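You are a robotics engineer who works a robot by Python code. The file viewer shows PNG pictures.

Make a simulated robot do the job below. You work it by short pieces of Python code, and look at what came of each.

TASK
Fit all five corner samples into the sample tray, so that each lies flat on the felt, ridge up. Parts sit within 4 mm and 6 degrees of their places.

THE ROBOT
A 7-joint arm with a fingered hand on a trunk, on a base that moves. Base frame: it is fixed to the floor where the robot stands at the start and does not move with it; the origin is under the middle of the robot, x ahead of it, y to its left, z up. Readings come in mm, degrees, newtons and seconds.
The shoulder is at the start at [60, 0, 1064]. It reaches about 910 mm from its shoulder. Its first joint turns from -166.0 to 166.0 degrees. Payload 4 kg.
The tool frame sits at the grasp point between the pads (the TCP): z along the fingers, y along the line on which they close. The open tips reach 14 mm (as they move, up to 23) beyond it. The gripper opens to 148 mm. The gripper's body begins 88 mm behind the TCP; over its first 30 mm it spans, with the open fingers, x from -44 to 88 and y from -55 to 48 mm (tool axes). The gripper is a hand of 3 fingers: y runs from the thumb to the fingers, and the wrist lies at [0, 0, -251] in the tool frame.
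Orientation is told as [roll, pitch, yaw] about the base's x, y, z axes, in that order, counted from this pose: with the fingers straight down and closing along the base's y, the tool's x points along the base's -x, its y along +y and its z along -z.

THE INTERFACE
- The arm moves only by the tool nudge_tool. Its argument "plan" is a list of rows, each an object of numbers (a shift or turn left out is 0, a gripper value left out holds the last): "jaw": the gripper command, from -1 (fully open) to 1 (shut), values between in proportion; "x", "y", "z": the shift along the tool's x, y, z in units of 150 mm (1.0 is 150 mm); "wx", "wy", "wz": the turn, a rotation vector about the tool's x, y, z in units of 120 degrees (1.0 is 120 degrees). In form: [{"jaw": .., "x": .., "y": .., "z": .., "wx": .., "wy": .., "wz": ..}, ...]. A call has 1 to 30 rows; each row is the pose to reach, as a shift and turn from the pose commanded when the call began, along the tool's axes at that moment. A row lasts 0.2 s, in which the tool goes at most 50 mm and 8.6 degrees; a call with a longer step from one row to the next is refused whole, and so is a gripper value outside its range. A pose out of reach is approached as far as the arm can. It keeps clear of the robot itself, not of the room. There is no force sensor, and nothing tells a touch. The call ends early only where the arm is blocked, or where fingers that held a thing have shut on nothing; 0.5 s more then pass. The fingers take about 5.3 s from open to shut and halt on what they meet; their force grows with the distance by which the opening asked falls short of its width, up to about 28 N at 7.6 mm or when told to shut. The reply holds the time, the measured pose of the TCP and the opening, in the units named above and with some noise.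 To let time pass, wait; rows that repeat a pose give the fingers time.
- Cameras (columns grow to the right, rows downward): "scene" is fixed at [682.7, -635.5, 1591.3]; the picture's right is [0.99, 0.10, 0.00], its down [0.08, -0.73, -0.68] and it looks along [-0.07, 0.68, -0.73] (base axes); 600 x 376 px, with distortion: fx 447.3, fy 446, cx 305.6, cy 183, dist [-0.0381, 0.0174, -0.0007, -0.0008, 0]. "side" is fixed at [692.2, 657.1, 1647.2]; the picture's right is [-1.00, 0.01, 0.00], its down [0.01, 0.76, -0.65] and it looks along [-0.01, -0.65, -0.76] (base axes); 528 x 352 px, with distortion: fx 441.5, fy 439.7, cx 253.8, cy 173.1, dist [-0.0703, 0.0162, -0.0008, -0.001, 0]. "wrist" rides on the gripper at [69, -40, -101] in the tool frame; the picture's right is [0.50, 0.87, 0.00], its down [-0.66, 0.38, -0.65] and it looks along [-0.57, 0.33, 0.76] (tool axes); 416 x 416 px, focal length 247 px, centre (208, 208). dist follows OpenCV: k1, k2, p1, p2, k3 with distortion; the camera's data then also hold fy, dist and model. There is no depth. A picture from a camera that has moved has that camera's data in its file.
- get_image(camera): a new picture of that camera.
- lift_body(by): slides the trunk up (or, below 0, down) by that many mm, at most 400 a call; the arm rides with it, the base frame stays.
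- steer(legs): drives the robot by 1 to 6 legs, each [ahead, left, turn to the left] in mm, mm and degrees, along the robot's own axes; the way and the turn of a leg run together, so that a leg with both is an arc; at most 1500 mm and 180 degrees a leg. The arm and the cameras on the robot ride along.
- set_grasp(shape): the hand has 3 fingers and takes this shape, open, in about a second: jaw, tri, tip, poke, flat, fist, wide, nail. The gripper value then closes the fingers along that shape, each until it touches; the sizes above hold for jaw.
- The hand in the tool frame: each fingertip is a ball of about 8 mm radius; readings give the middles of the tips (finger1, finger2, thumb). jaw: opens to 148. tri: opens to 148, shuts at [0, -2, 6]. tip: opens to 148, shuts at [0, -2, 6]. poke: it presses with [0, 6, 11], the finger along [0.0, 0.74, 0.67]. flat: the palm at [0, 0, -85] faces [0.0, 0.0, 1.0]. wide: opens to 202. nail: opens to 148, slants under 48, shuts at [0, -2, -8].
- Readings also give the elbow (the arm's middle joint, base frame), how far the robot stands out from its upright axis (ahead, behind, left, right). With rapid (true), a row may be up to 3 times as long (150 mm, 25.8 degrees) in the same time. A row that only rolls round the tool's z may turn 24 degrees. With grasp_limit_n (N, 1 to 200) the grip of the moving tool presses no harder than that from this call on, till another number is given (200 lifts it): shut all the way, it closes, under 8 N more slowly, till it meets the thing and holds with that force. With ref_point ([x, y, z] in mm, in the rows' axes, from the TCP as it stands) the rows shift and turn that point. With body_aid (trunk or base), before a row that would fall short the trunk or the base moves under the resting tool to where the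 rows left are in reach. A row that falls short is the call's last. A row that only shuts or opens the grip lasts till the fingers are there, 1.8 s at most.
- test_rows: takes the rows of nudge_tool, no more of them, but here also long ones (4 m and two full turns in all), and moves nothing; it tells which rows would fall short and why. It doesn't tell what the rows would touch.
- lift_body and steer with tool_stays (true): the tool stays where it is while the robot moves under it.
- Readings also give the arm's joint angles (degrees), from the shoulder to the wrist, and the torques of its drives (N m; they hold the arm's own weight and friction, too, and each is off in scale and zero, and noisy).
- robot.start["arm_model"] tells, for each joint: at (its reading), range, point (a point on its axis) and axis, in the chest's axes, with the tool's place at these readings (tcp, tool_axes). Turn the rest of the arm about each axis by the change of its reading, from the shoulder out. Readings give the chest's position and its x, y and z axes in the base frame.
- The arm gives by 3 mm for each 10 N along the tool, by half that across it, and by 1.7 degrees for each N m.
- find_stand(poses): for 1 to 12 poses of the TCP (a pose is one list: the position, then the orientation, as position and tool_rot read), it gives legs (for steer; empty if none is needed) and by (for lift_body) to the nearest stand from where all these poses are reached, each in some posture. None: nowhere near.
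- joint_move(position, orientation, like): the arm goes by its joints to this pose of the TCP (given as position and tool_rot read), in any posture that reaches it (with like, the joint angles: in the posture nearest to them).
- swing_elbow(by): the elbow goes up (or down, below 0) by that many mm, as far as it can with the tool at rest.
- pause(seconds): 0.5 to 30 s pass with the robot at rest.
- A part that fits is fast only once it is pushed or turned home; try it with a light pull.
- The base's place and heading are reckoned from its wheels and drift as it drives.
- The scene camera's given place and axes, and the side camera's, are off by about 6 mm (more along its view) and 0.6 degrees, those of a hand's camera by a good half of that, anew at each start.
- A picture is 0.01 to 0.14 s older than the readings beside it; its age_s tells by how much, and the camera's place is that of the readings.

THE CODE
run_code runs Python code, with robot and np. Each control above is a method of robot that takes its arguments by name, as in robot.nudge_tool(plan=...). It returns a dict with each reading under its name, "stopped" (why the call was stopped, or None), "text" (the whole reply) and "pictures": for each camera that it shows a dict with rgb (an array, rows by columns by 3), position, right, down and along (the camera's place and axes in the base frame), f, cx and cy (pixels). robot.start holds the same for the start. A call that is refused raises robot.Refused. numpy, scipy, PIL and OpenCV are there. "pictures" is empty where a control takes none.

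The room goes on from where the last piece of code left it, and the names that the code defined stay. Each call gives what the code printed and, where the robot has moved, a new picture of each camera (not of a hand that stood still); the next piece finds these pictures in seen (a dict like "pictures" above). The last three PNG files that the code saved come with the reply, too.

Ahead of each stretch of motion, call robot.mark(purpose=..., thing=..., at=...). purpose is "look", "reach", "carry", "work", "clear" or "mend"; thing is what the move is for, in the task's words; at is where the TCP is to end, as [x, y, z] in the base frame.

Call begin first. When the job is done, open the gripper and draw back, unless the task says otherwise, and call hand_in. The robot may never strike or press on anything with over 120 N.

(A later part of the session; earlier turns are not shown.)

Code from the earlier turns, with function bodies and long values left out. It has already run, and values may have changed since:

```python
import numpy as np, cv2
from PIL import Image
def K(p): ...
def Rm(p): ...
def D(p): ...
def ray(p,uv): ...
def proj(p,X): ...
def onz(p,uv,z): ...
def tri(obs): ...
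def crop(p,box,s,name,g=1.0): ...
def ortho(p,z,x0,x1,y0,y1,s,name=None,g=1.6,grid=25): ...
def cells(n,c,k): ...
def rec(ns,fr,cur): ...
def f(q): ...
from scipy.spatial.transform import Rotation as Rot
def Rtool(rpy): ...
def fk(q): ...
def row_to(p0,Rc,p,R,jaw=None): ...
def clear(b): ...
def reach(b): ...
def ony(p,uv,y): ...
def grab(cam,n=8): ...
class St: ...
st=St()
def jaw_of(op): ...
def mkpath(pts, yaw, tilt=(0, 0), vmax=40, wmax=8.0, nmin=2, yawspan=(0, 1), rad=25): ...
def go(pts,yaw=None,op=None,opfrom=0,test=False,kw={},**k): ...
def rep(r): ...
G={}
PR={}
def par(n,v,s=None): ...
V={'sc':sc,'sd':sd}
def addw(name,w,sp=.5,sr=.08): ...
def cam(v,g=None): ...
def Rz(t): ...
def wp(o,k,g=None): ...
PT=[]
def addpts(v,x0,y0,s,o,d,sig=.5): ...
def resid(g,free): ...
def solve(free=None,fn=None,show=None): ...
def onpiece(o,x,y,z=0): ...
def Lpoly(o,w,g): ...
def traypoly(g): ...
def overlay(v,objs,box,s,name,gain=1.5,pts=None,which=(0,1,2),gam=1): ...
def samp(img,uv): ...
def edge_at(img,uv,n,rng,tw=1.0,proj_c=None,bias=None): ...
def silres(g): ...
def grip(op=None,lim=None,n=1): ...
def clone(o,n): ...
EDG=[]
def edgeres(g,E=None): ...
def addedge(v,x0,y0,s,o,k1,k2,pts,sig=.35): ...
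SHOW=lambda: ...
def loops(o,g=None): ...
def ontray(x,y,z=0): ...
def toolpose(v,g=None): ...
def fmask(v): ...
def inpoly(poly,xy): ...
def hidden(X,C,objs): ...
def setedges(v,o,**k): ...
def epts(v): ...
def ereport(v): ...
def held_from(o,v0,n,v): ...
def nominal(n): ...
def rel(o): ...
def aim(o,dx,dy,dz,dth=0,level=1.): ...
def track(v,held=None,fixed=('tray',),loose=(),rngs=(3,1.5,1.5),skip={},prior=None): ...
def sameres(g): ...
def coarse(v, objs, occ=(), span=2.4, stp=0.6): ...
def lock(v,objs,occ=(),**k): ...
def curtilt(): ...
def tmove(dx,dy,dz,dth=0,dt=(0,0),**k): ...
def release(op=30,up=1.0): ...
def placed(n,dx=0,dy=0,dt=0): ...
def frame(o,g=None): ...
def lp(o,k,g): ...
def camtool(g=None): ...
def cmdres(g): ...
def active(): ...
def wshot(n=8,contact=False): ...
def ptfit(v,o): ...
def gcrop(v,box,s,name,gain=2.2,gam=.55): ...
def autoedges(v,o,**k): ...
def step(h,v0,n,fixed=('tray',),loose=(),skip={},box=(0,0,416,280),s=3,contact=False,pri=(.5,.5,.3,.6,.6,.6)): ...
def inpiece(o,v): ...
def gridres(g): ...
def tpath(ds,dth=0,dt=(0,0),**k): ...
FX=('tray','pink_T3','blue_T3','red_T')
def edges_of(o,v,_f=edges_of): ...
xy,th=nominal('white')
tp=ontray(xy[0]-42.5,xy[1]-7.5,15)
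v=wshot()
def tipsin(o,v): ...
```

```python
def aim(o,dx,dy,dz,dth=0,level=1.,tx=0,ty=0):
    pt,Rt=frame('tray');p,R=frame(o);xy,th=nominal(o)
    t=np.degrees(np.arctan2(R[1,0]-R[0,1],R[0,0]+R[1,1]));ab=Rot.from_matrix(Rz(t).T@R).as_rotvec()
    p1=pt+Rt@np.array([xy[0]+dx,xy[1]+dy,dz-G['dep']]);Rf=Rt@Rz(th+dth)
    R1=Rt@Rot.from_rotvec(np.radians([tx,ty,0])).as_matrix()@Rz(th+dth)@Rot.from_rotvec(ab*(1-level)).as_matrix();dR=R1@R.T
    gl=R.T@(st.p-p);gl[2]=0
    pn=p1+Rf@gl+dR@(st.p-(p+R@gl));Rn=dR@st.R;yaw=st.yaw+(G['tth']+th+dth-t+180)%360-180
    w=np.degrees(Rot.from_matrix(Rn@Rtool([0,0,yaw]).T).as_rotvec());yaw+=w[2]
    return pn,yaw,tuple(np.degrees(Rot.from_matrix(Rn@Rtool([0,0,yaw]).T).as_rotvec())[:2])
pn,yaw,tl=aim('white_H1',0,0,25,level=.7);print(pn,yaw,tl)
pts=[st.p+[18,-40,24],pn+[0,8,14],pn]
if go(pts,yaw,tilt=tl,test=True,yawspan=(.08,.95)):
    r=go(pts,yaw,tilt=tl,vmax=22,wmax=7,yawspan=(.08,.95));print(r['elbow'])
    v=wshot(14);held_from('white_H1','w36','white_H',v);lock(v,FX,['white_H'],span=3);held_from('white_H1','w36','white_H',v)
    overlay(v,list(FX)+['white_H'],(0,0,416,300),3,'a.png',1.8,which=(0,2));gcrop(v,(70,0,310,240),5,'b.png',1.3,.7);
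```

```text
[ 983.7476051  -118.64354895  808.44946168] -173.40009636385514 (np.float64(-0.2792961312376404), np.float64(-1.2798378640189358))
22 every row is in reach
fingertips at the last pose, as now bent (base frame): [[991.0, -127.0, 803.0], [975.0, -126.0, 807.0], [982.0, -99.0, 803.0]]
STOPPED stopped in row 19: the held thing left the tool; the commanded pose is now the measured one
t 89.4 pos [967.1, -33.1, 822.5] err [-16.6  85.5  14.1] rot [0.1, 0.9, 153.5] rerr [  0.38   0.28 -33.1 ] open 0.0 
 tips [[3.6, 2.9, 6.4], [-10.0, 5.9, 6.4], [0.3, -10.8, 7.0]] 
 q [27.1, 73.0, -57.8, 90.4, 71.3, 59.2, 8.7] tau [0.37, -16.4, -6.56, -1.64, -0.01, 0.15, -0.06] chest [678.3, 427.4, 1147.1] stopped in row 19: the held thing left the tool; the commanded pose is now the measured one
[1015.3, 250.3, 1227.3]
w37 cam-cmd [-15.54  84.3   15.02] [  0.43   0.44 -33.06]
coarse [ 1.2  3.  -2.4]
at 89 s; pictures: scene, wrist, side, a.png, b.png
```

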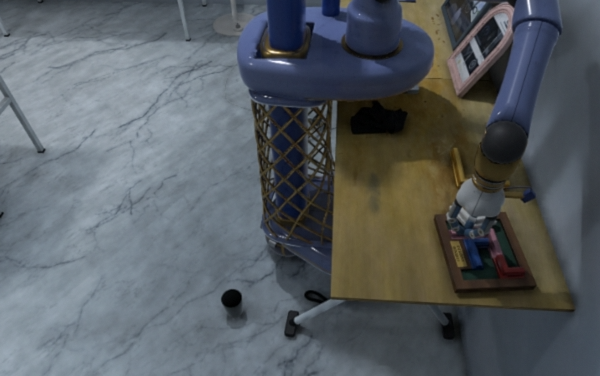

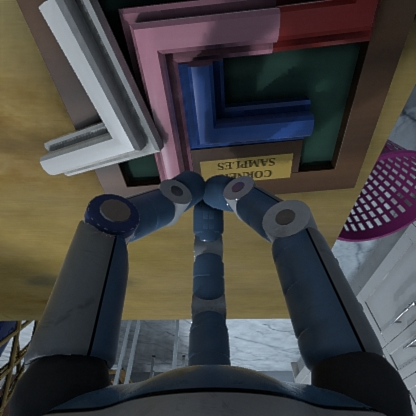

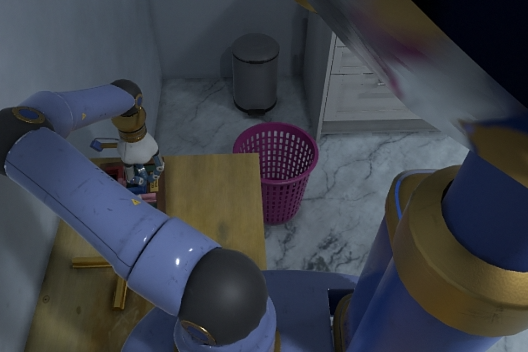

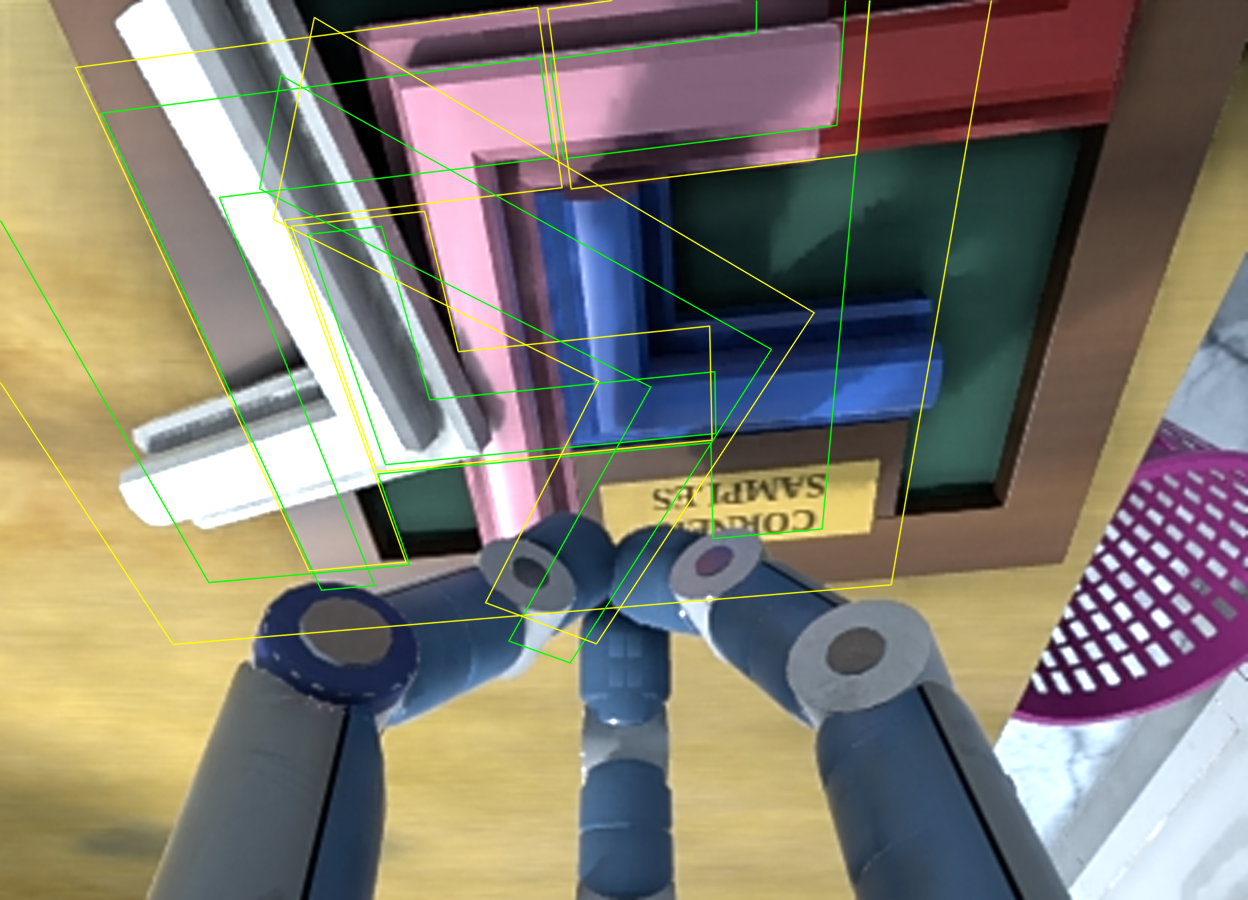

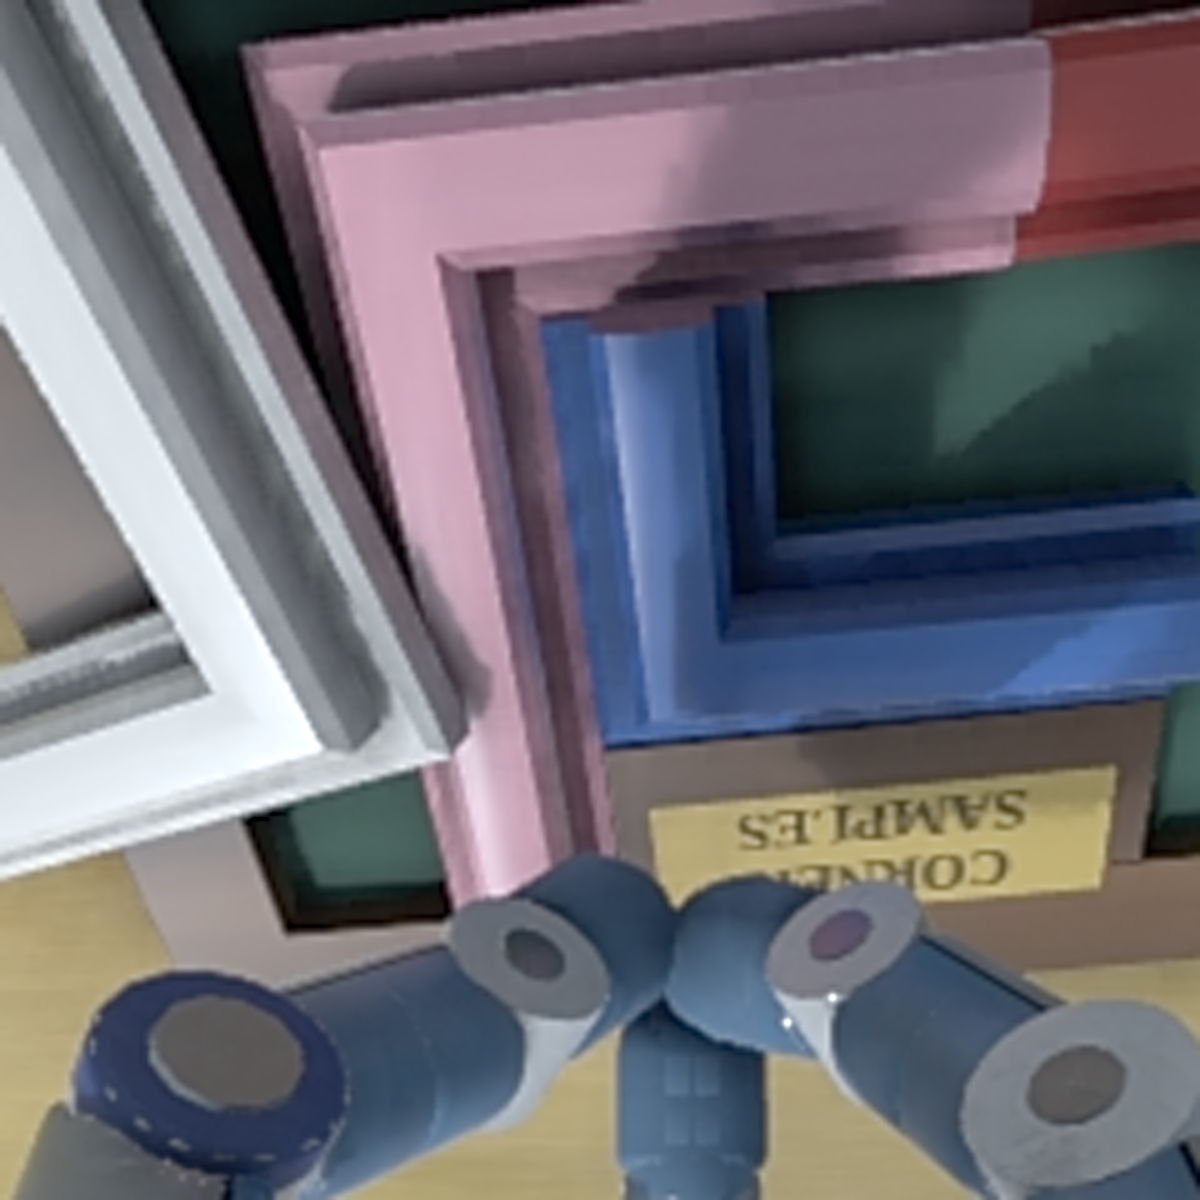

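```python
old=st.p.copy();pcam=old+np.array([-15.54,84.3,15.02]);pr=np.array(st.last['position'])
V['w37']['position']=V['w37']['position']-(.25*pcam+.25*pr+.5*old)+(.5*pcam+.5*pr)
for i in range(6): G[f'w37_{i}']=0.
for k in 'xyt':
    par('pink_T4'+k,G['pink_T3'+k],1);par('blue_T4'+k,G['blue_T3'+k],1);par('red_T4'+k,G['red_T'+k],1)
FX=('tray','pink_T4','blue_T4','red_T4')
c0=onz(cam('w37'),[(135,145)],790)[0]
for k,x,s in zip('xyztab',(c0[0],c0[1],776,15,-15,0),(20,20,20,30,30,30)): par('white_D'+k,x,s)
addpts('w37',70,0,5,'white_D',dict(s0=(452,754),f0=(470,730),w0=(353,752),v0=(386,716),w3=(196,668)),.8)
addpts('w37',0,0,3,'white_D',dict(s4=(133,436),w4=(122,475),s5=(199,528),w2=(117,21)),1.)
ptfit('w37','white_D')
lock('w37',FX,['white_D']);track('w37','white_D',('tray',),FX[1:],rngs=(2.5,1.5),skip={'tray':('p4','p5'),'blue_T4':('s0',)})
for o in FX[1:]: rel(o)
st.p,R_=toolpose('w37');st.R=Rot.from_matrix([R_,Rtool(st.last['tool_rot'])]).mean().as_matrix();st.yaw=153.5-360
print(st.p,[np.round((wp('white_D',k)-frame('tray')[0])@frame('tray')[1],1).tolist() for k in('f0','f1','f2','f3','f4','f5')])
overlay('w37',list(FX)+['white_D'],(0,0,416,240),3,'a.png',1.6,which=(0,2),pts=epts('w37'));gcrop('w37',(20,0,190,190),6,'b.png',1.1,.9)
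sc4=grab('scene',8);crop(sc4,(425,180,545,300),8,'c.png',2.0)
```

```text
coarse [-0.6 -0.6  0.6]
rms 0.37 393 w37_0=-0.45(0.35) w37_1=-0.55(0.30) w37_2=0.58(0.21) w37_3=-0.07(0.09) w37_4=0.02(0.09) w37_5=0.05(0.08) pink_T4x=91.48(0.27) pink_T4y=115.64(0.17) pink_T4t=179.41(0.21) blue_T4x=39.38(0.25) blue_T4y=90.78(0.16) blue_T4t=269.65(0.24) red_T4x=91.45(0.21) red_T4y=13.54(0.16) red_T4t=0.39(0.36) white_Dx=987.90(0.36) white_Dy=10.07(0.26) white_Dz=781.13(0.58) white_Dt=23.76(0.21) white_Da=-11.36(0.44) white_Db=7.54(0.49)
w37 tray.p0:-0.02±0.31(29) tray.p2:0.27±0.05(5) tray.p6:-0.10±0.10(6) tray.p7:0.09±0.15(7) tray.o00:0.02±0.08(24) tray.o11:-0.12±0.41(16) tray.o01:-0.16±0.10(2) tray.q0:0.03±0.21(24) tray.q2:0.13±0.69(5) tray.q7:0.08±0.72(4) pink_T4.s0:-0.03±0.05(13) pink_T4.s3:-0.01±0.17(17) blue_T4.f2:-0.17±0.20(15) blue_T4.s2:0.15±0.10(17) blue_T4.w2:0.02±0.17(19) blue_T4.s3:0.01±0.13(9) blue_T4.s5:0.01±0.14(17) red_T4.s0:0.06±0.61(9) red_T4.s5:-0.00±0.13(19) white_D.s0:0.06±0.07(33) white_D.w0:-0.06±0.09(33) white_D.s5:0.09±0.22(19) white_D.s3:0.05±0.21(12)
pink_T4 rot [ 0.    0.   -0.59] corner [ 0.49 -1.24  0.77] endA [ 0.5  -0.32  0.77] endB [-0.17 -1.24  0.77]
blue_T4 rot [ 0.    0.   -0.35] corner [ 0.15 -0.22  0.77] endA [-0.25 -0.22  0.77] endB [ 0.15 -0.46  0.77]
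red_T4 rot [0.   0.   0.39] corner [0.45 0.18 0.77] endA [0.45 0.44 0.77] endB [0.19 0.18 0.77]
[967.79098847 -33.21168369 822.08327327] [[37.9, 116.9, 16.1], [111.9, 135.4, 6.0], [105.3, 159.2, 1.1], [55.5, 146.8, 7.8], [41.9, 195.7, -2.3], [17.7, 189.6, 1.0]]
at 89 s; pictures: a.png, b.png, c.png
```

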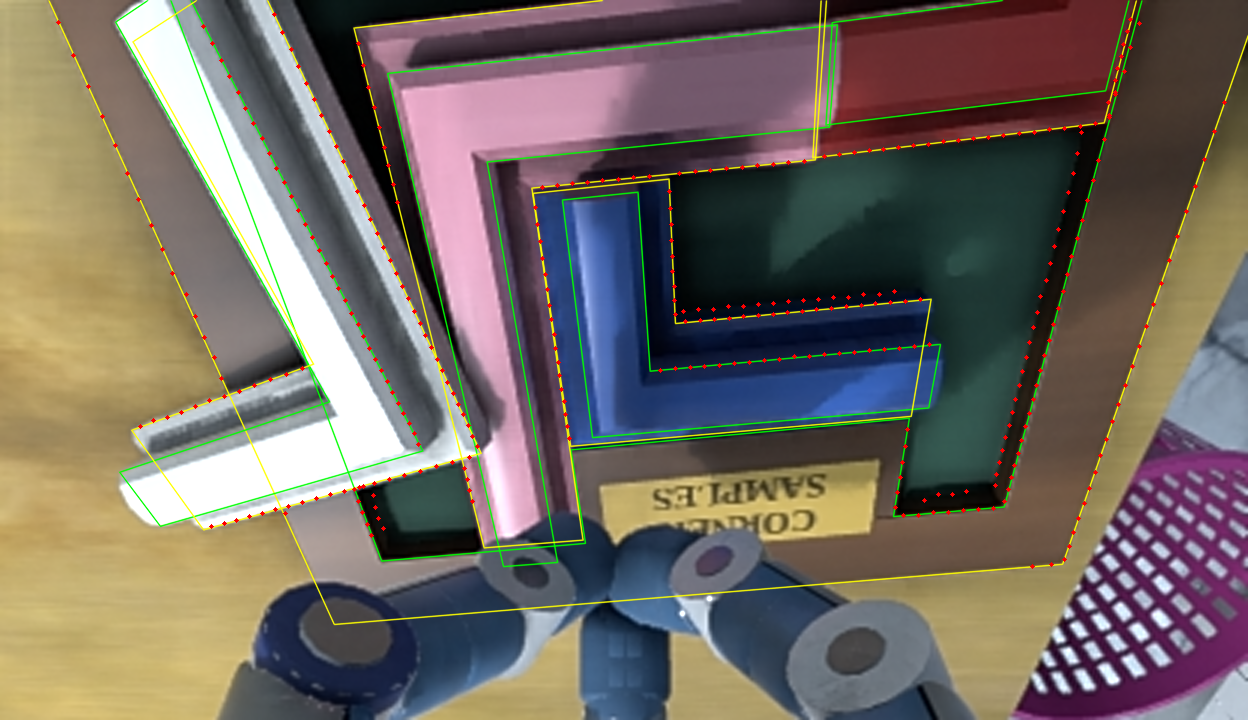

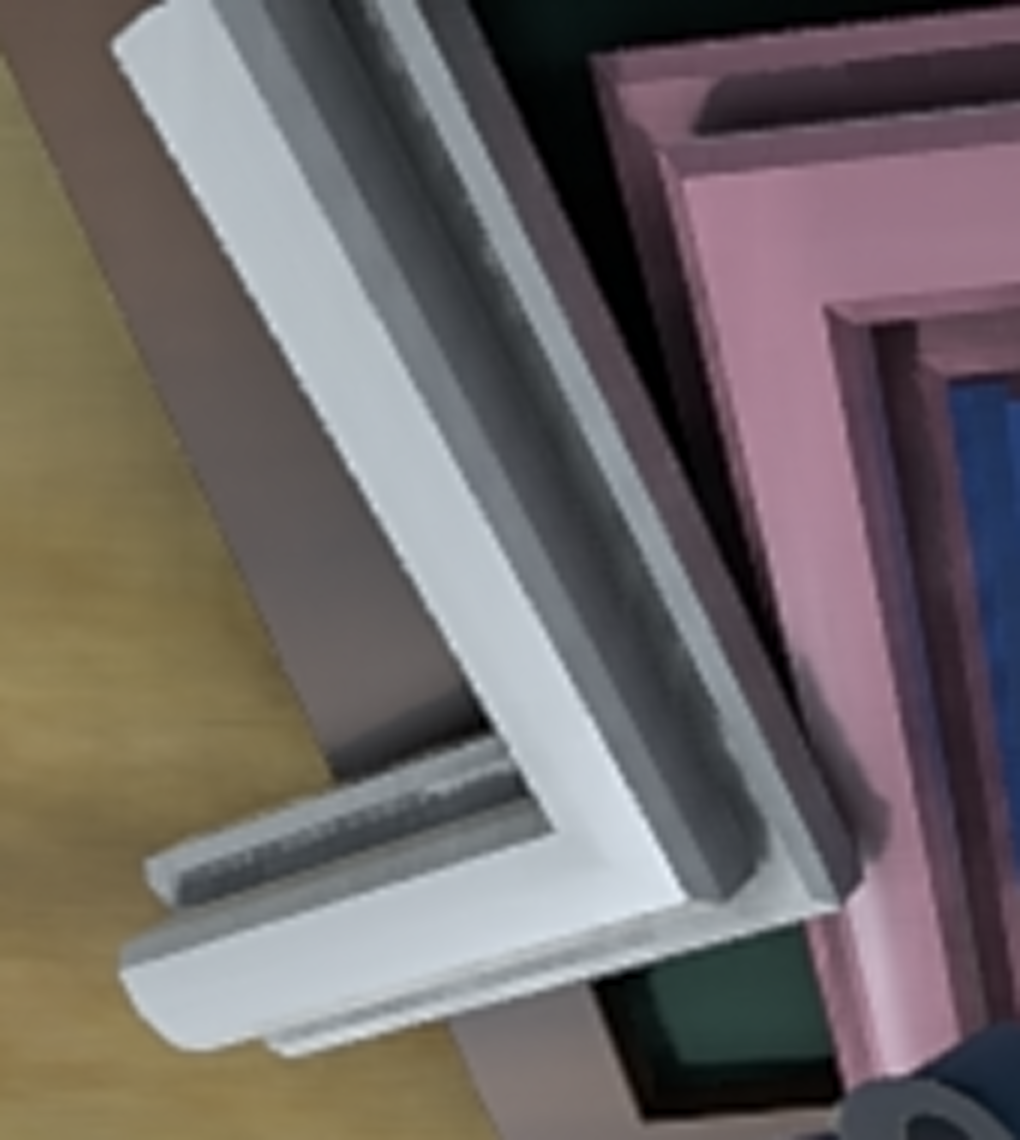

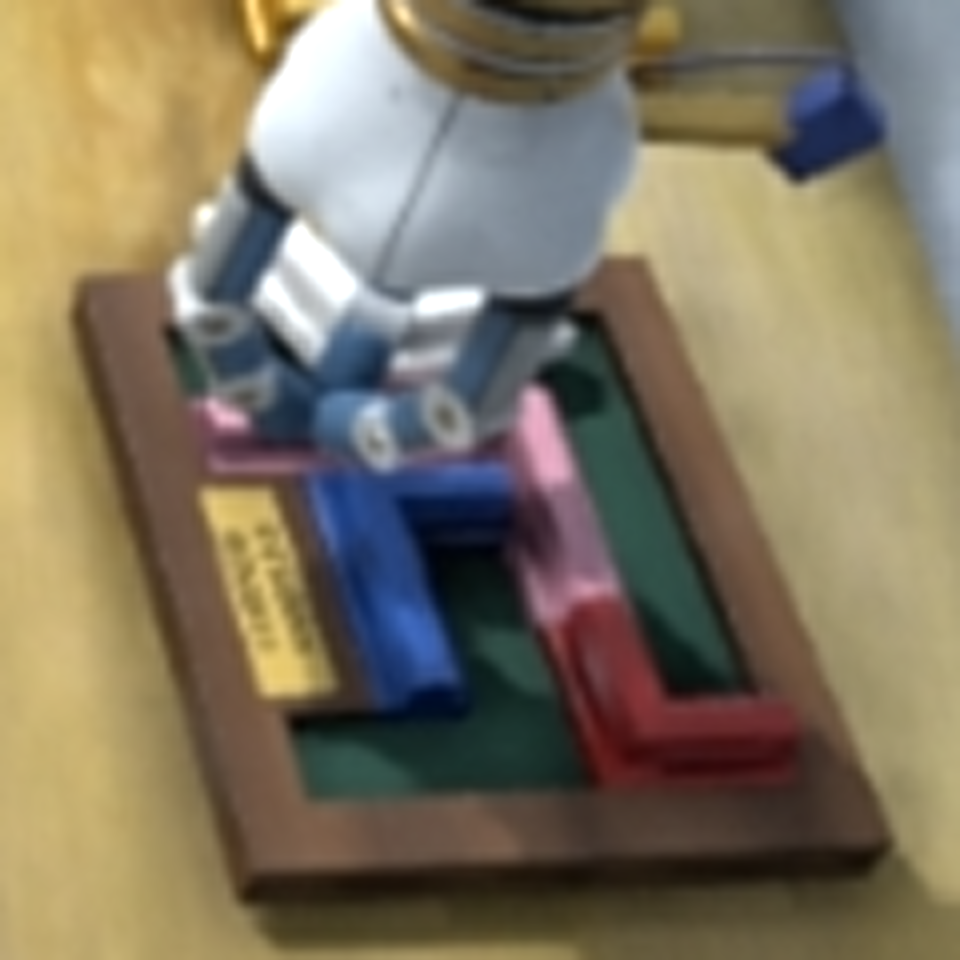

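```python
def cornerpose(o,z,near):
    p,R=frame(o);Rn=R@Rtool([0,0,135]);yaw=near+(G[o+'t']+135-near+180)%360-180
    yaw+=np.degrees(Rot.from_matrix(Rn@Rtool([0,0,yaw]).T).as_rotvec())[2]
    return p+R@[2.26,2.26,z],yaw,tuple(np.degrees(Rot.from_matrix(Rn@Rtool([0,0,yaw]).T).as_rotvec())[:2])
_go=go
def go(*a,**k):
    r=_go(*a,**k)
    if isinstance(r,dict) and r['stopped']:
        R=Rtool(r['tool_rot']);st.yaw+=np.degrees(Rot.from_matrix(R@st.R.T).as_rotvec())[2];st.p=np.array(r['position']);st.R=R;raise RuntimeError(r['stopped'])
    return r
pn,yaw,tl=cornerpose('white_D',48,st.yaw);print(pn,yaw,tl)
robot.mark(purpose="mend",thing="white corner sample",at=cornerpose('white_D',22,st.yaw)[0].round().tolist())
pts=[(st.p+pn)/2+[0,0,6],pn]
if go(pts,yaw,tilt=tl,test=True,vmax=9):
    r=go(pts,yaw,tilt=tl,op=36,vmax=9);print(r['elbow'])
    v=wshot(12);lock(v,['tray','white_D'],span=3);overlay(v,['tray','white_D'],(0,0,416,300),3,'a.png',1.5,which=(0,2));gcrop(v,(90,30,290,210),6,'b.png',1.1,.9)
```

```text
[990.97315589  24.11383898 827.03678012] -201.23652656408046 (np.float64(-13.434971567739062), np.float64(2.322138018683422))
9 every row is in reach
fingertips at the last pose, as now bent (base frame): [[993.0, 18.0, 822.0], [979.0, 21.0, 822.0], [994.0, 32.0, 819.0]]
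t 91.7 pos [990.2, 24.8, 827.4] err [-0.8  0.7  0.4] rot [13.1, 2.9, 159.1] rerr [ 0.18 -0.31  0.04] open 35.0 
 tips [[22.2, 12.8, 5.3], [-23.5, 12.6, 6.1], [-0.5, -26.5, 5.3]] 
 q [9.0, 68.3, -58.1, 109.7, 80.3, 40.8, 0.5] tau [0.56, -14.75, -6.49, -1.76, -0.02, -0.08, 0.0] chest [678.4, 427.6, 1146.8] None
[1051.0, 343.0, 1255.6]
w38 cam-cmd [ 0.88 -1.21  1.53] [ 0.15 -0.23 -0.  ]
coarse [0. 0. 0.]
at 92 s; pictures: scene, wrist, side, a.png, b.png
```

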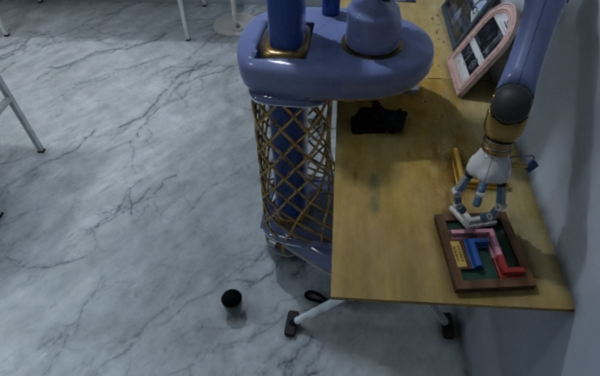

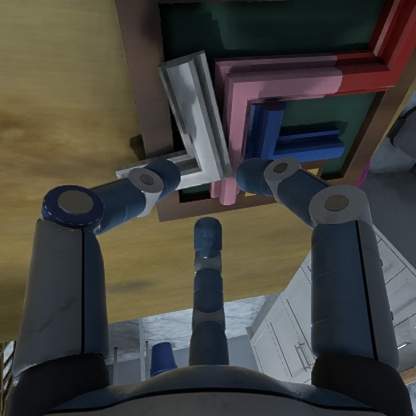

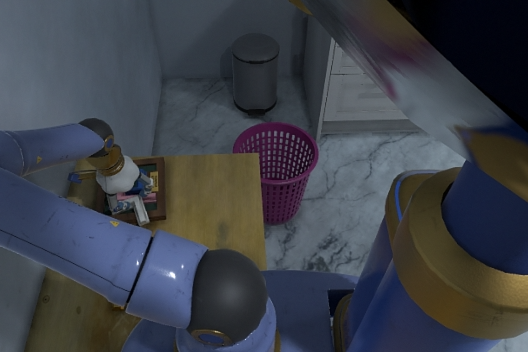

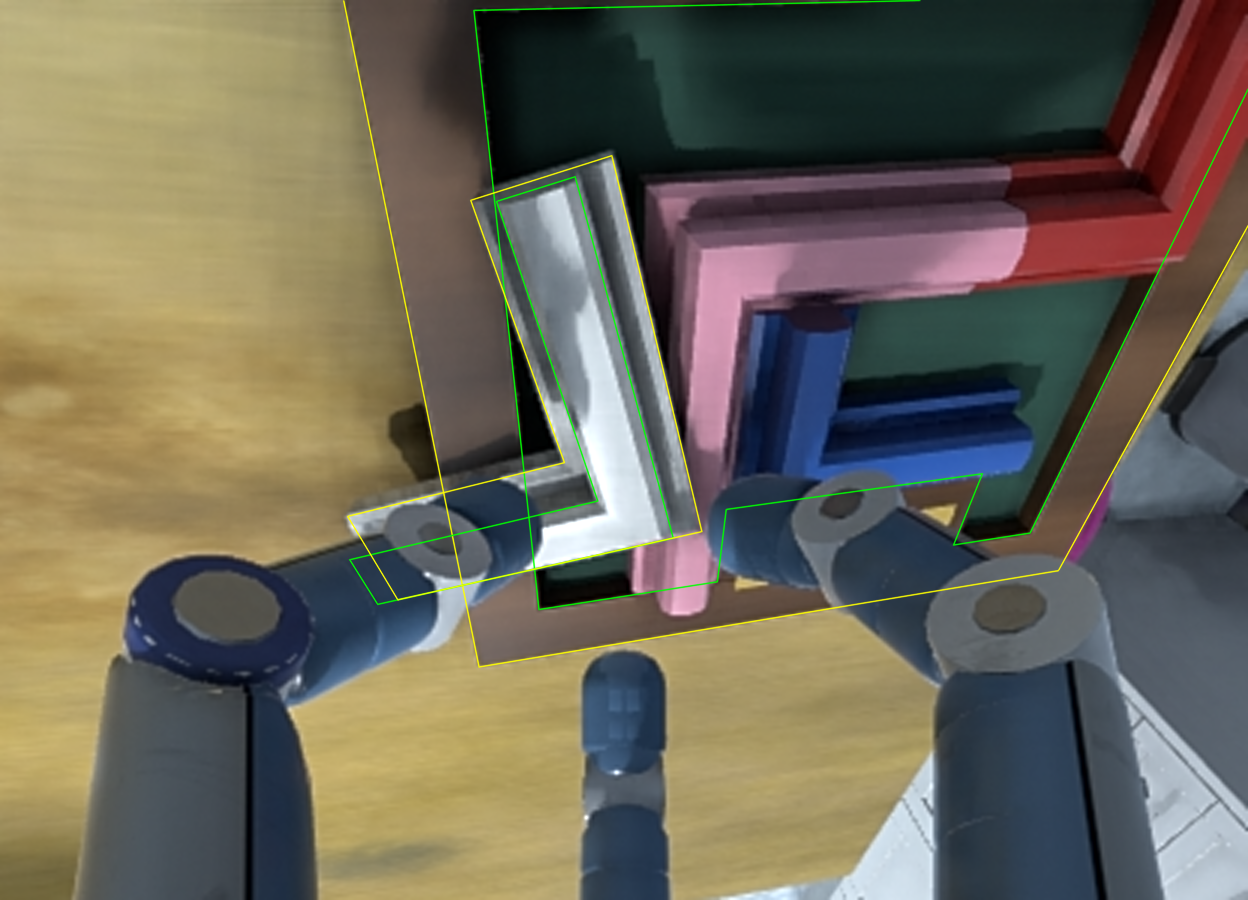

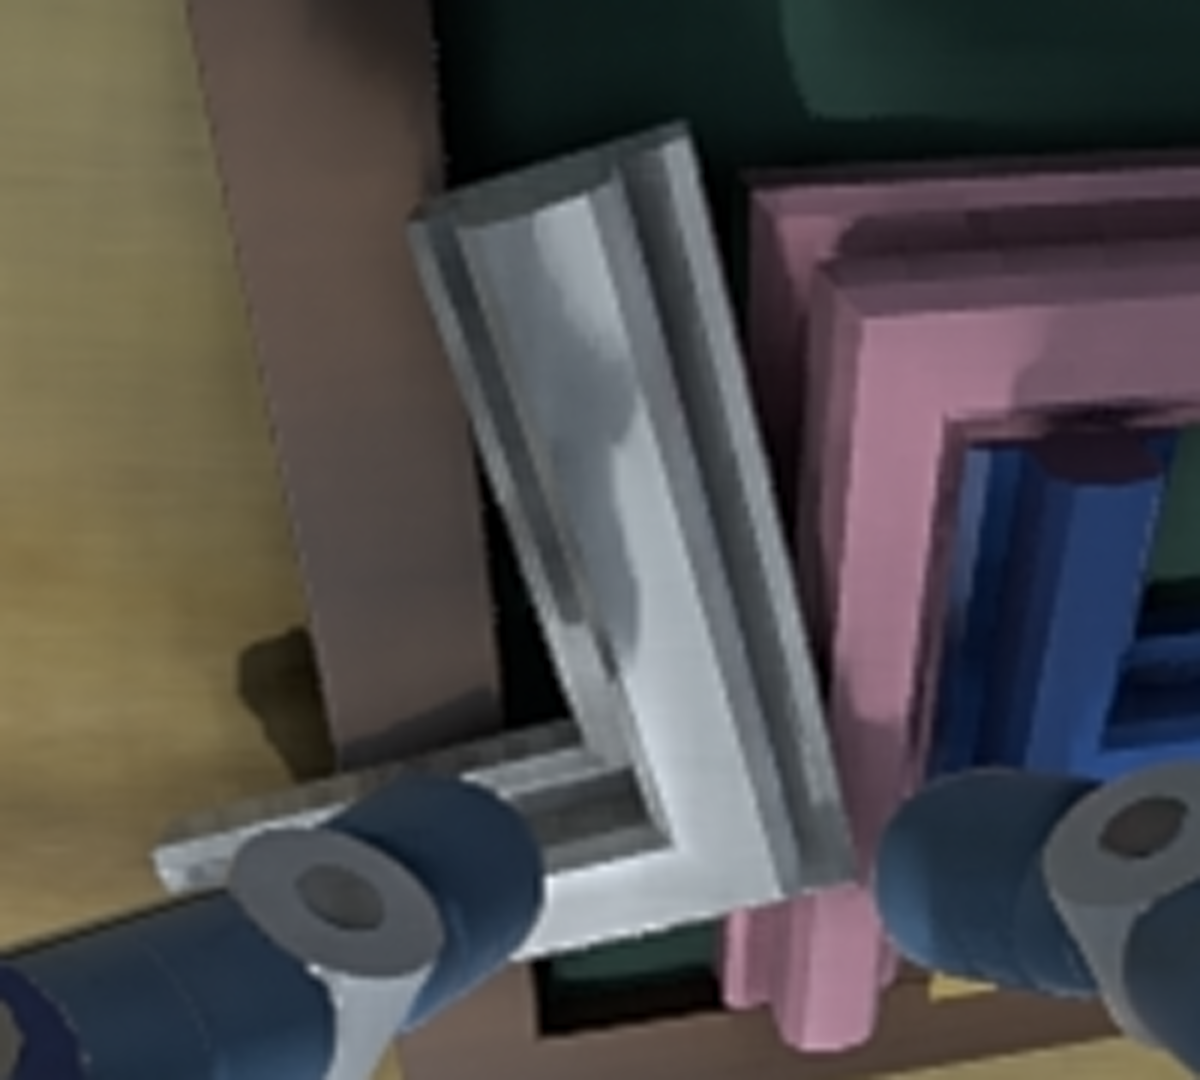

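```python
SK={'tray':('p4','p5','o00','o10'),'blue_T4':('s0',),'red_T4':('s0',),'pink_T4':('s2',)}
addpts('w38',90,30,6,'white_D',dict(s2=(408,226),s1=(691,137),s0=(857,881),s4=(151,853),w0=(801,891),s3=(582,741),w2=(459,231)),.45)
track('w38','white_D',('tray',),FX[1:],rngs=(1.5,),skip=SK)
def multi(vs,objs):
    free=[f'{v}_{i}' for v in vs for i in range(6)]+[o+k for o in objs for k in 'xyztab' if o+k in G]
    E=[e for e in EDG if e[0] in vs];Pp=[p for p in PT if p[0] in vs]
    solve(free,lambda g:np.concatenate([edgeres(g,E)]+[(proj(cam(v,g),wp(o,k,g))[0]-uv)/s for v,o,k,uv,s in Pp]),show=[n for n in free if n[0]!='w' or n[1]=='h'])
multi(['w37','w38'],['white_D']+list(FX[1:]))
for o in FX[1:]: rel(o)
e=toolpose('w38')[0]-st.p;print(e);inpiece('white_D','w38')
pn,yaw,tl=cornerpose('white_D',22.7,st.yaw);pm=cornerpose('white_D',36,st.yaw)[0]
r=go([pm-.7*e,pn-.7*e],yaw,tilt=tl,op=33,vmax=6,yawspan=(0,.4),rad=4)
v=wshot(10);lock(v,['tray','white_D']);track(v,None,('tray','white_D'),(),rngs=(2,1.5),skip=SK);inpiece('white_D',v);tipsin('white_D',v)
overlay(v,['white_D'],(70,30,330,270),4,'a.png',1.4,pts=epts(v))
```

```text
rms 0.43 425 w38_0=-0.25(0.30) w38_1=0.05(0.35) w38_2=0.39(0.35) w38_3=-0.02(0.09) w38_4=-0.04(0.08) w38_5=-0.02(0.09) pink_T4x=91.54(0.24) pink_T4y=115.39(0.15) pink_T4t=179.34(0.14) blue_T4x=39.20(0.31) blue_T4y=90.56(0.20) blue_T4t=269.87(0.33) red_T4x=91.48(0.32) red_T4y=14.50(0.26) red_T4t=0.37(0.35) white_Dx=987.42(0.32) white_Dy=10.44(0.18) white_Dz=780.23(0.37) white_Dt=23.14(0.16) white_Da=-10.58(0.43) white_Db=5.96(0.45)
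w38 tray.p0:-0.21±0.11(22) tray.p2:-0.14±0.28(19) tray.p3:-0.00±0.16(7) tray.p6:-0.12±0.05(2) tray.o11:0.16±0.30(22) tray.o01:-0.08±0.08(15) tray.q0:0.22±0.07(22) tray.q3:0.26±0.65(3) pink_T4.f0:0.07±0.16(2) pink_T4.s0:0.16±0.20(7) pink_T4.w0:-0.17±0.33(14) pink_T4.s3:0.09±0.26(14) pink_T4.f5:0.01±0.14(23) pink_T4.s5:0.10±0.16(24) pink_T4.w5:-0.02±0.19(22) blue_T4.f2:-0.19±0.42(11) blue_T4.s2:0.18±0.11(12) blue_T4.w2:-0.01±0.09(12) blue_T4.s3:-0.23±0.24(7) blue_T4.s5:-0.01±0.12(10) blue_T4.w5:-0.18±0.09(8) red_T4.f2:-0.14±0.25(3) red_T4.w2:0.26±0.31(4) red_T4.f3:-0.19±0.36(7) red_T4.s3:0.14±0.18(7) red_T4.w3:0.33±0.59(8) red_T4.s5:0.33±0.12(12) white_D.f1:0.22±0.06(9) white_D.s2:0.27±0.16(18) white_D.f3:0.03±0.09(7) white_D.s3:0.32±0.03(3) white_D.w3:0.24±0.06(3) white_D.s5:0.43±0.14(8) white_D.s0:0.22±0.13(23)
rms 0.43 803 white_Dx=987.33(0.19) white_Dy=10.33(0.11) white_Dz=780.19(0.21) white_Dt=23.27(0.12) white_Da=-10.69(0.28) white_Db=6.42(0.28) pink_T4x=91.49(0.17) pink_T4y=115.45(0.11) pink_T4t=179.33(0.11) blue_T4x=39.29(0.19) blue_T4y=90.66(0.12) blue_T4t=269.70(0.20) red_T4x=91.48(0.17) red_T4y=13.80(0.13) red_T4t=0.61(0.24)
pink_T4 rot [ 0.    0.   -0.67] corner [ 0.49 -1.43  0.77] endA [ 0.5  -0.38  0.77] endB [-0.26 -1.43  0.77]
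blue_T4 rot [ 0.   0.  -0.3] corner [ 0.05 -0.34  0.77] endA [-0.29 -0.34  0.77] endB [ 0.05 -0.54  0.77]
red_T4 rot [0.   0.   0.61] corner [0.48 0.44 0.77] endA [0.48 0.85 0.77] endB [0.07 0.44 0.77]
[-0.33528443 -0.02890651  0.21896304]
TCP in piece frame [ 3.07  2.33 48.99]
t 93.4 pos [990.7, 17.5, 802.4] err [ 1.3 -0.6  0.9] rot [12.3, 2.9, 158.8] rerr [-0.14  0.16  0.2 ] open 32.5 
 tips [[20.5, 12.7, 5.4], [-21.3, 12.0, 6.0], [0.0, -25.7, 5.8]] 
 q [12.0, 70.7, -55.3, 107.0, 82.1, 40.1, -0.3] tau [0.55, -15.37, -6.11, -0.9, 0.1, -0.26, -0.07] chest [678.4, 427.5, 1146.8] None
w39 cam-cmd [ 3.07 -1.54  1.76] [-0.07  0.19  0.21]
coarse [0.  0.6 0. ]
rms 0.59 173 w39_0=-0.18(0.18) w39_1=0.45(0.24) w39_2=-0.37(0.13) w39_3=-0.00(0.08) w39_4=0.04(0.07) w39_5=-0.06(0.07)
w39 tray.p0:-0.13±0.29(21) tray.p1:-0.72±0.30(7) tray.p2:0.02±0.36(15) tray.p3:0.24±0.21(4) tray.o11:0.15±0.33(24) tray.o01:-0.02±0.06(17) tray.q0:0.29±0.07(19) tray.q3:0.04±0.76(6) tray.q5:-1.34±0.09(3) white_D.f1:0.52±0.07(10) white_D.s2:0.37±0.05(16) white_D.w3:0.28±0.07(4) white_D.s5:-0.04±0.05(2) white_D.s0:0.57±0.26(19)
TCP in piece frame [ 3.2   1.47 23.69]
tips in piece [[8.8, -22.0, 18.3], [-20.4, 8.0, 17.8], [21.3, 19.7, 17.8]]
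at 93 s; pictures: scene, wrist, side, a.png
```

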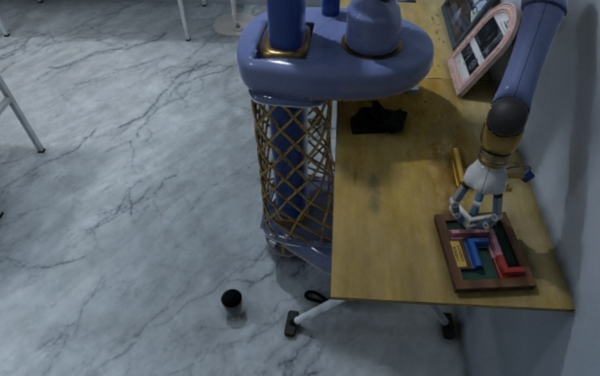

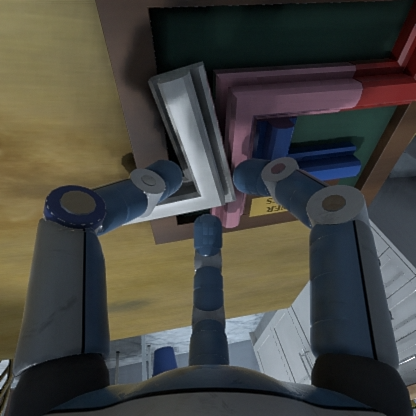

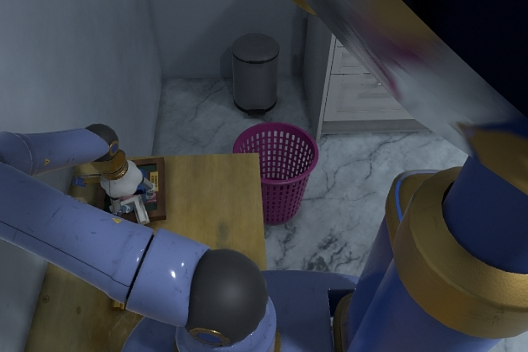

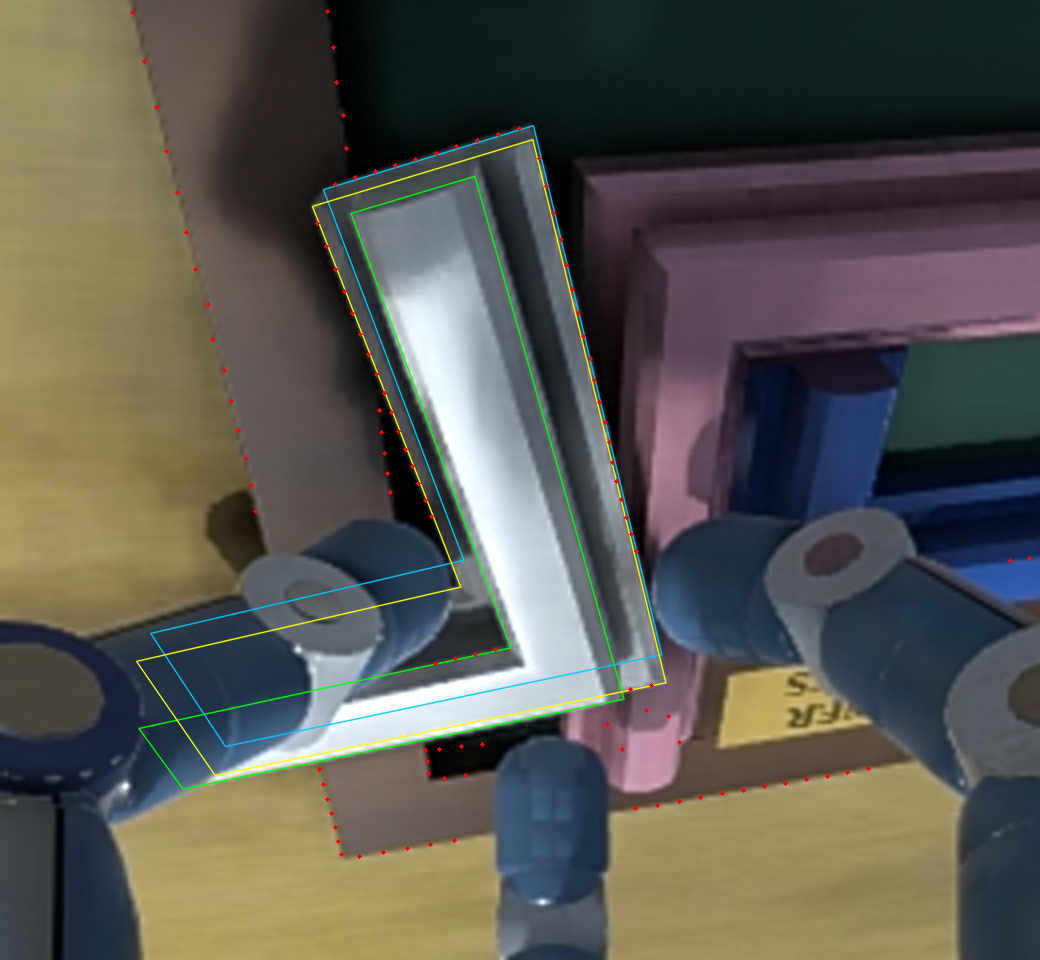

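```python
p_,R_=frame('white_D');pn=st.p+R_@[-.8,.7,-.8]
r=robot.nudge_tool(plan=[row_to(st.p,st.R,pn,st.R,1)]*4,grasp_limit_n=7);st.p=pn;st.jaw=1;st.last=r;rep(r)
v=wshot(10);lock(v,['tray'],['white_D']);held_from('white_D',v,'white_G0',v);track(v,'white_G0',('tray',),(),rngs=(3,2,1.5),skip=SK);inpiece('white_G0',v);tipsin('white_G0',v)
overlay(v,['white_G0'],(70,30,330,270),4,'a.png',1.4,pts=epts(v))
```

```text
t 94.6 pos [987.8, 18.4, 801.9] err [-0.6  0.1  1.2] rot [12.3, 2.9, 158.8] rerr [-0.14  0.16  0.2 ] open 14.9 
 tips [[14.8, 8.9, 7.0], [-14.9, 8.3, 7.7], [0.3, -17.8, 6.9]] 
 q [12.2, 70.7, -55.1, 107.3, 82.5, 39.9, -0.7] tau [0.96, -13.82, -5.81, -1.43, -0.03, -0.14, -0.03] chest [678.3, 427.7, 1146.8] None
w40 cam-cmd [ 0.89 -0.22  0.38] [-0.05  0.13  0.19]
coarse [0.  0.6 0. ]
rms 0.49 173 w40_0=-0.59(0.26) w40_1=0.69(0.34) w40_2=0.33(0.32) w40_3=-0.01(0.10) w40_4=-0.05(0.08) w40_5=-0.16(0.07) white_G0x=986.02(0.53) white_G0y=9.36(0.31) white_G0z=778.13(1.64) white_G0t=24.80(0.39) white_G0a=-14.75(2.69) white_G0b=8.55(1.80)
w40 tray.p0:-0.28±0.09(23) tray.p2:-0.01±0.41(19) tray.p3:0.59±0.40(4) tray.o11:-0.00±0.32(22) tray.o01:0.45±0.11(16) tray.q0:0.20±0.11(23) tray.q3:-0.58±0.69(3) tray.q5:-0.64±0.10(7) white_G0.f1:-0.00±0.08(8) white_G0.s2:-0.08±0.25(17) white_G0.s0:-0.08±0.25(19)
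TCP in piece frame [ 1.78  1.51 24.85]
tips in piece [[5.8, -14.8, 16.8], [-14.3, 7.1, 17.0], [15.0, 14.0, 19.2]]
at 95 s; pictures: scene, wrist, side, a.png
```

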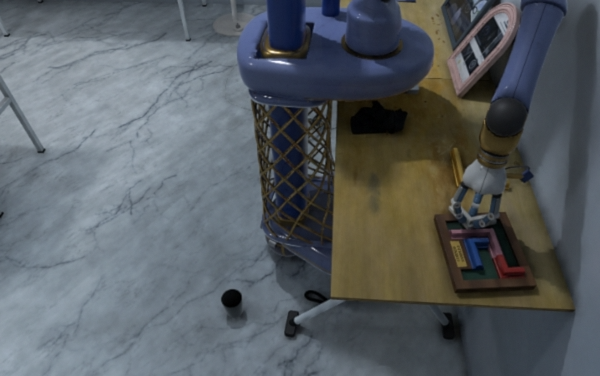

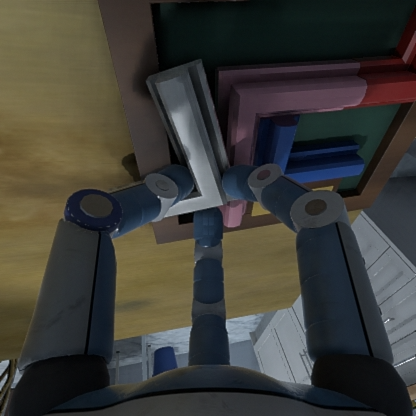

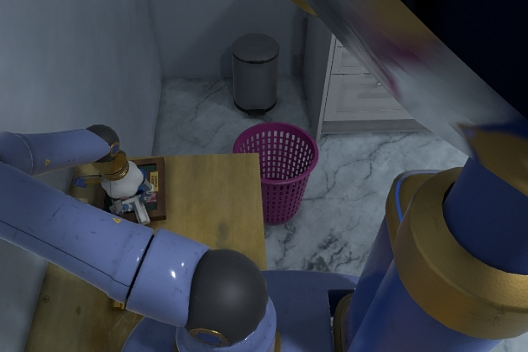

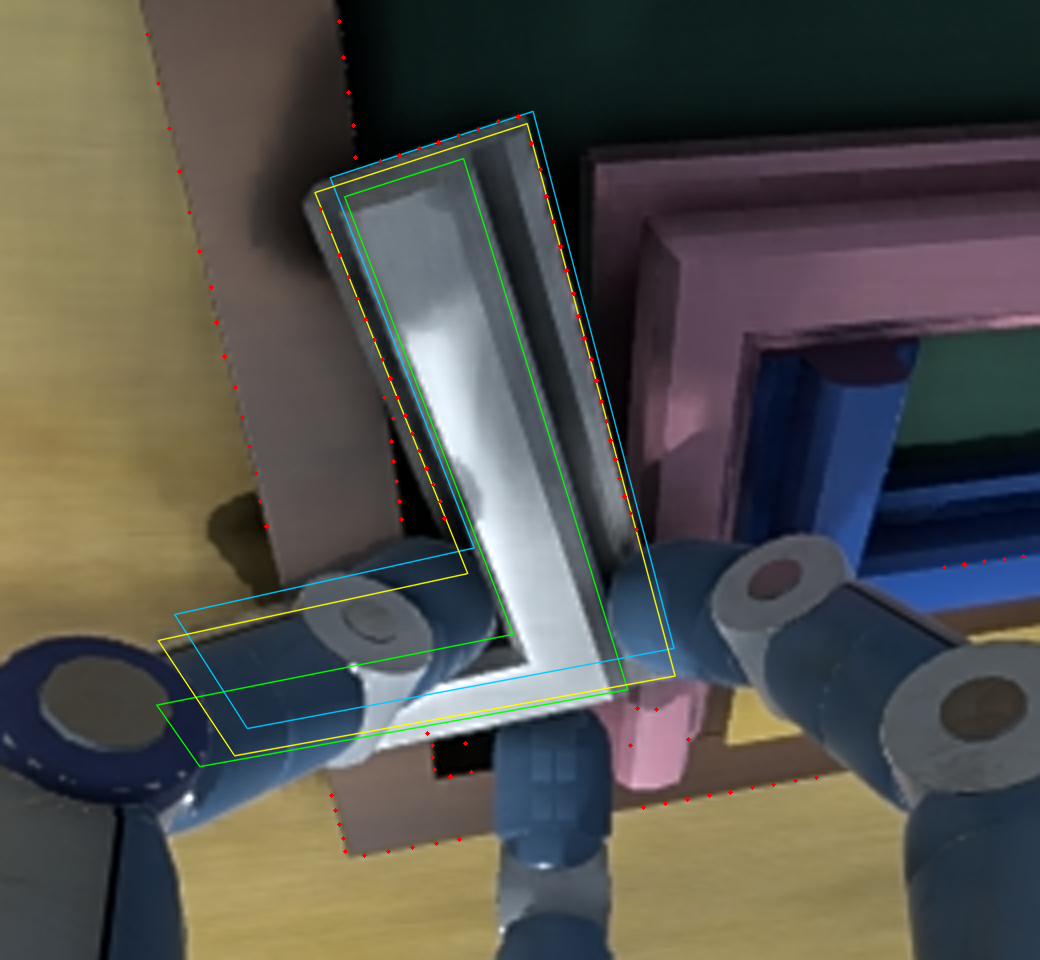

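```python
EDG[:]=[e for e in EDG if e[0] not in('w40','w39')]
xy,th=nominal('white');tp=ontray(xy[0]-2.3,xy[1]+2.3,23)
robot.mark(purpose="carry",thing="white corner sample",at=tp.round().tolist())
r=go([st.p+[0,0,16]],tilt=curtilt(),vmax=6)
v=wshot(12);lock(v,['tray'],[]);held_from('white_D','w39','white_G1',v)
gcrop(v,(130,45,270,230),6,'b.png',1.4,.7)
Image.fromarray(np.hstack([gcrop(k,(130,45,270,230),4,None,1.4,.7) for k in('w40',v)])).save('a.png')
```

```text
t 96.0 pos [986.9, 18.9, 817.7] err [-1.5  0.6  1. ] rot [12.3, 2.9, 158.8] rerr [-0.14  0.16  0.2 ] open 16.0 
 tips [[14.8, 8.9, 7.0], [-14.9, 8.3, 7.7], [0.3, -17.9, 6.0]] 
 q [11.5, 68.9, -56.4, 108.2, 80.6, 40.7, -0.1] tau [1.07, -14.49, -6.13, -1.55, 0.04, -0.19, 0.0] chest [678.3, 427.5, 1146.8] None
w41 cam-cmd [-0.65 -0.16  0.47] [-0.05  0.25  0.14]
coarse [ 0.  -0.6 -0.6]
at 96 s; pictures: scene, wrist, side, b.png, a.png
```

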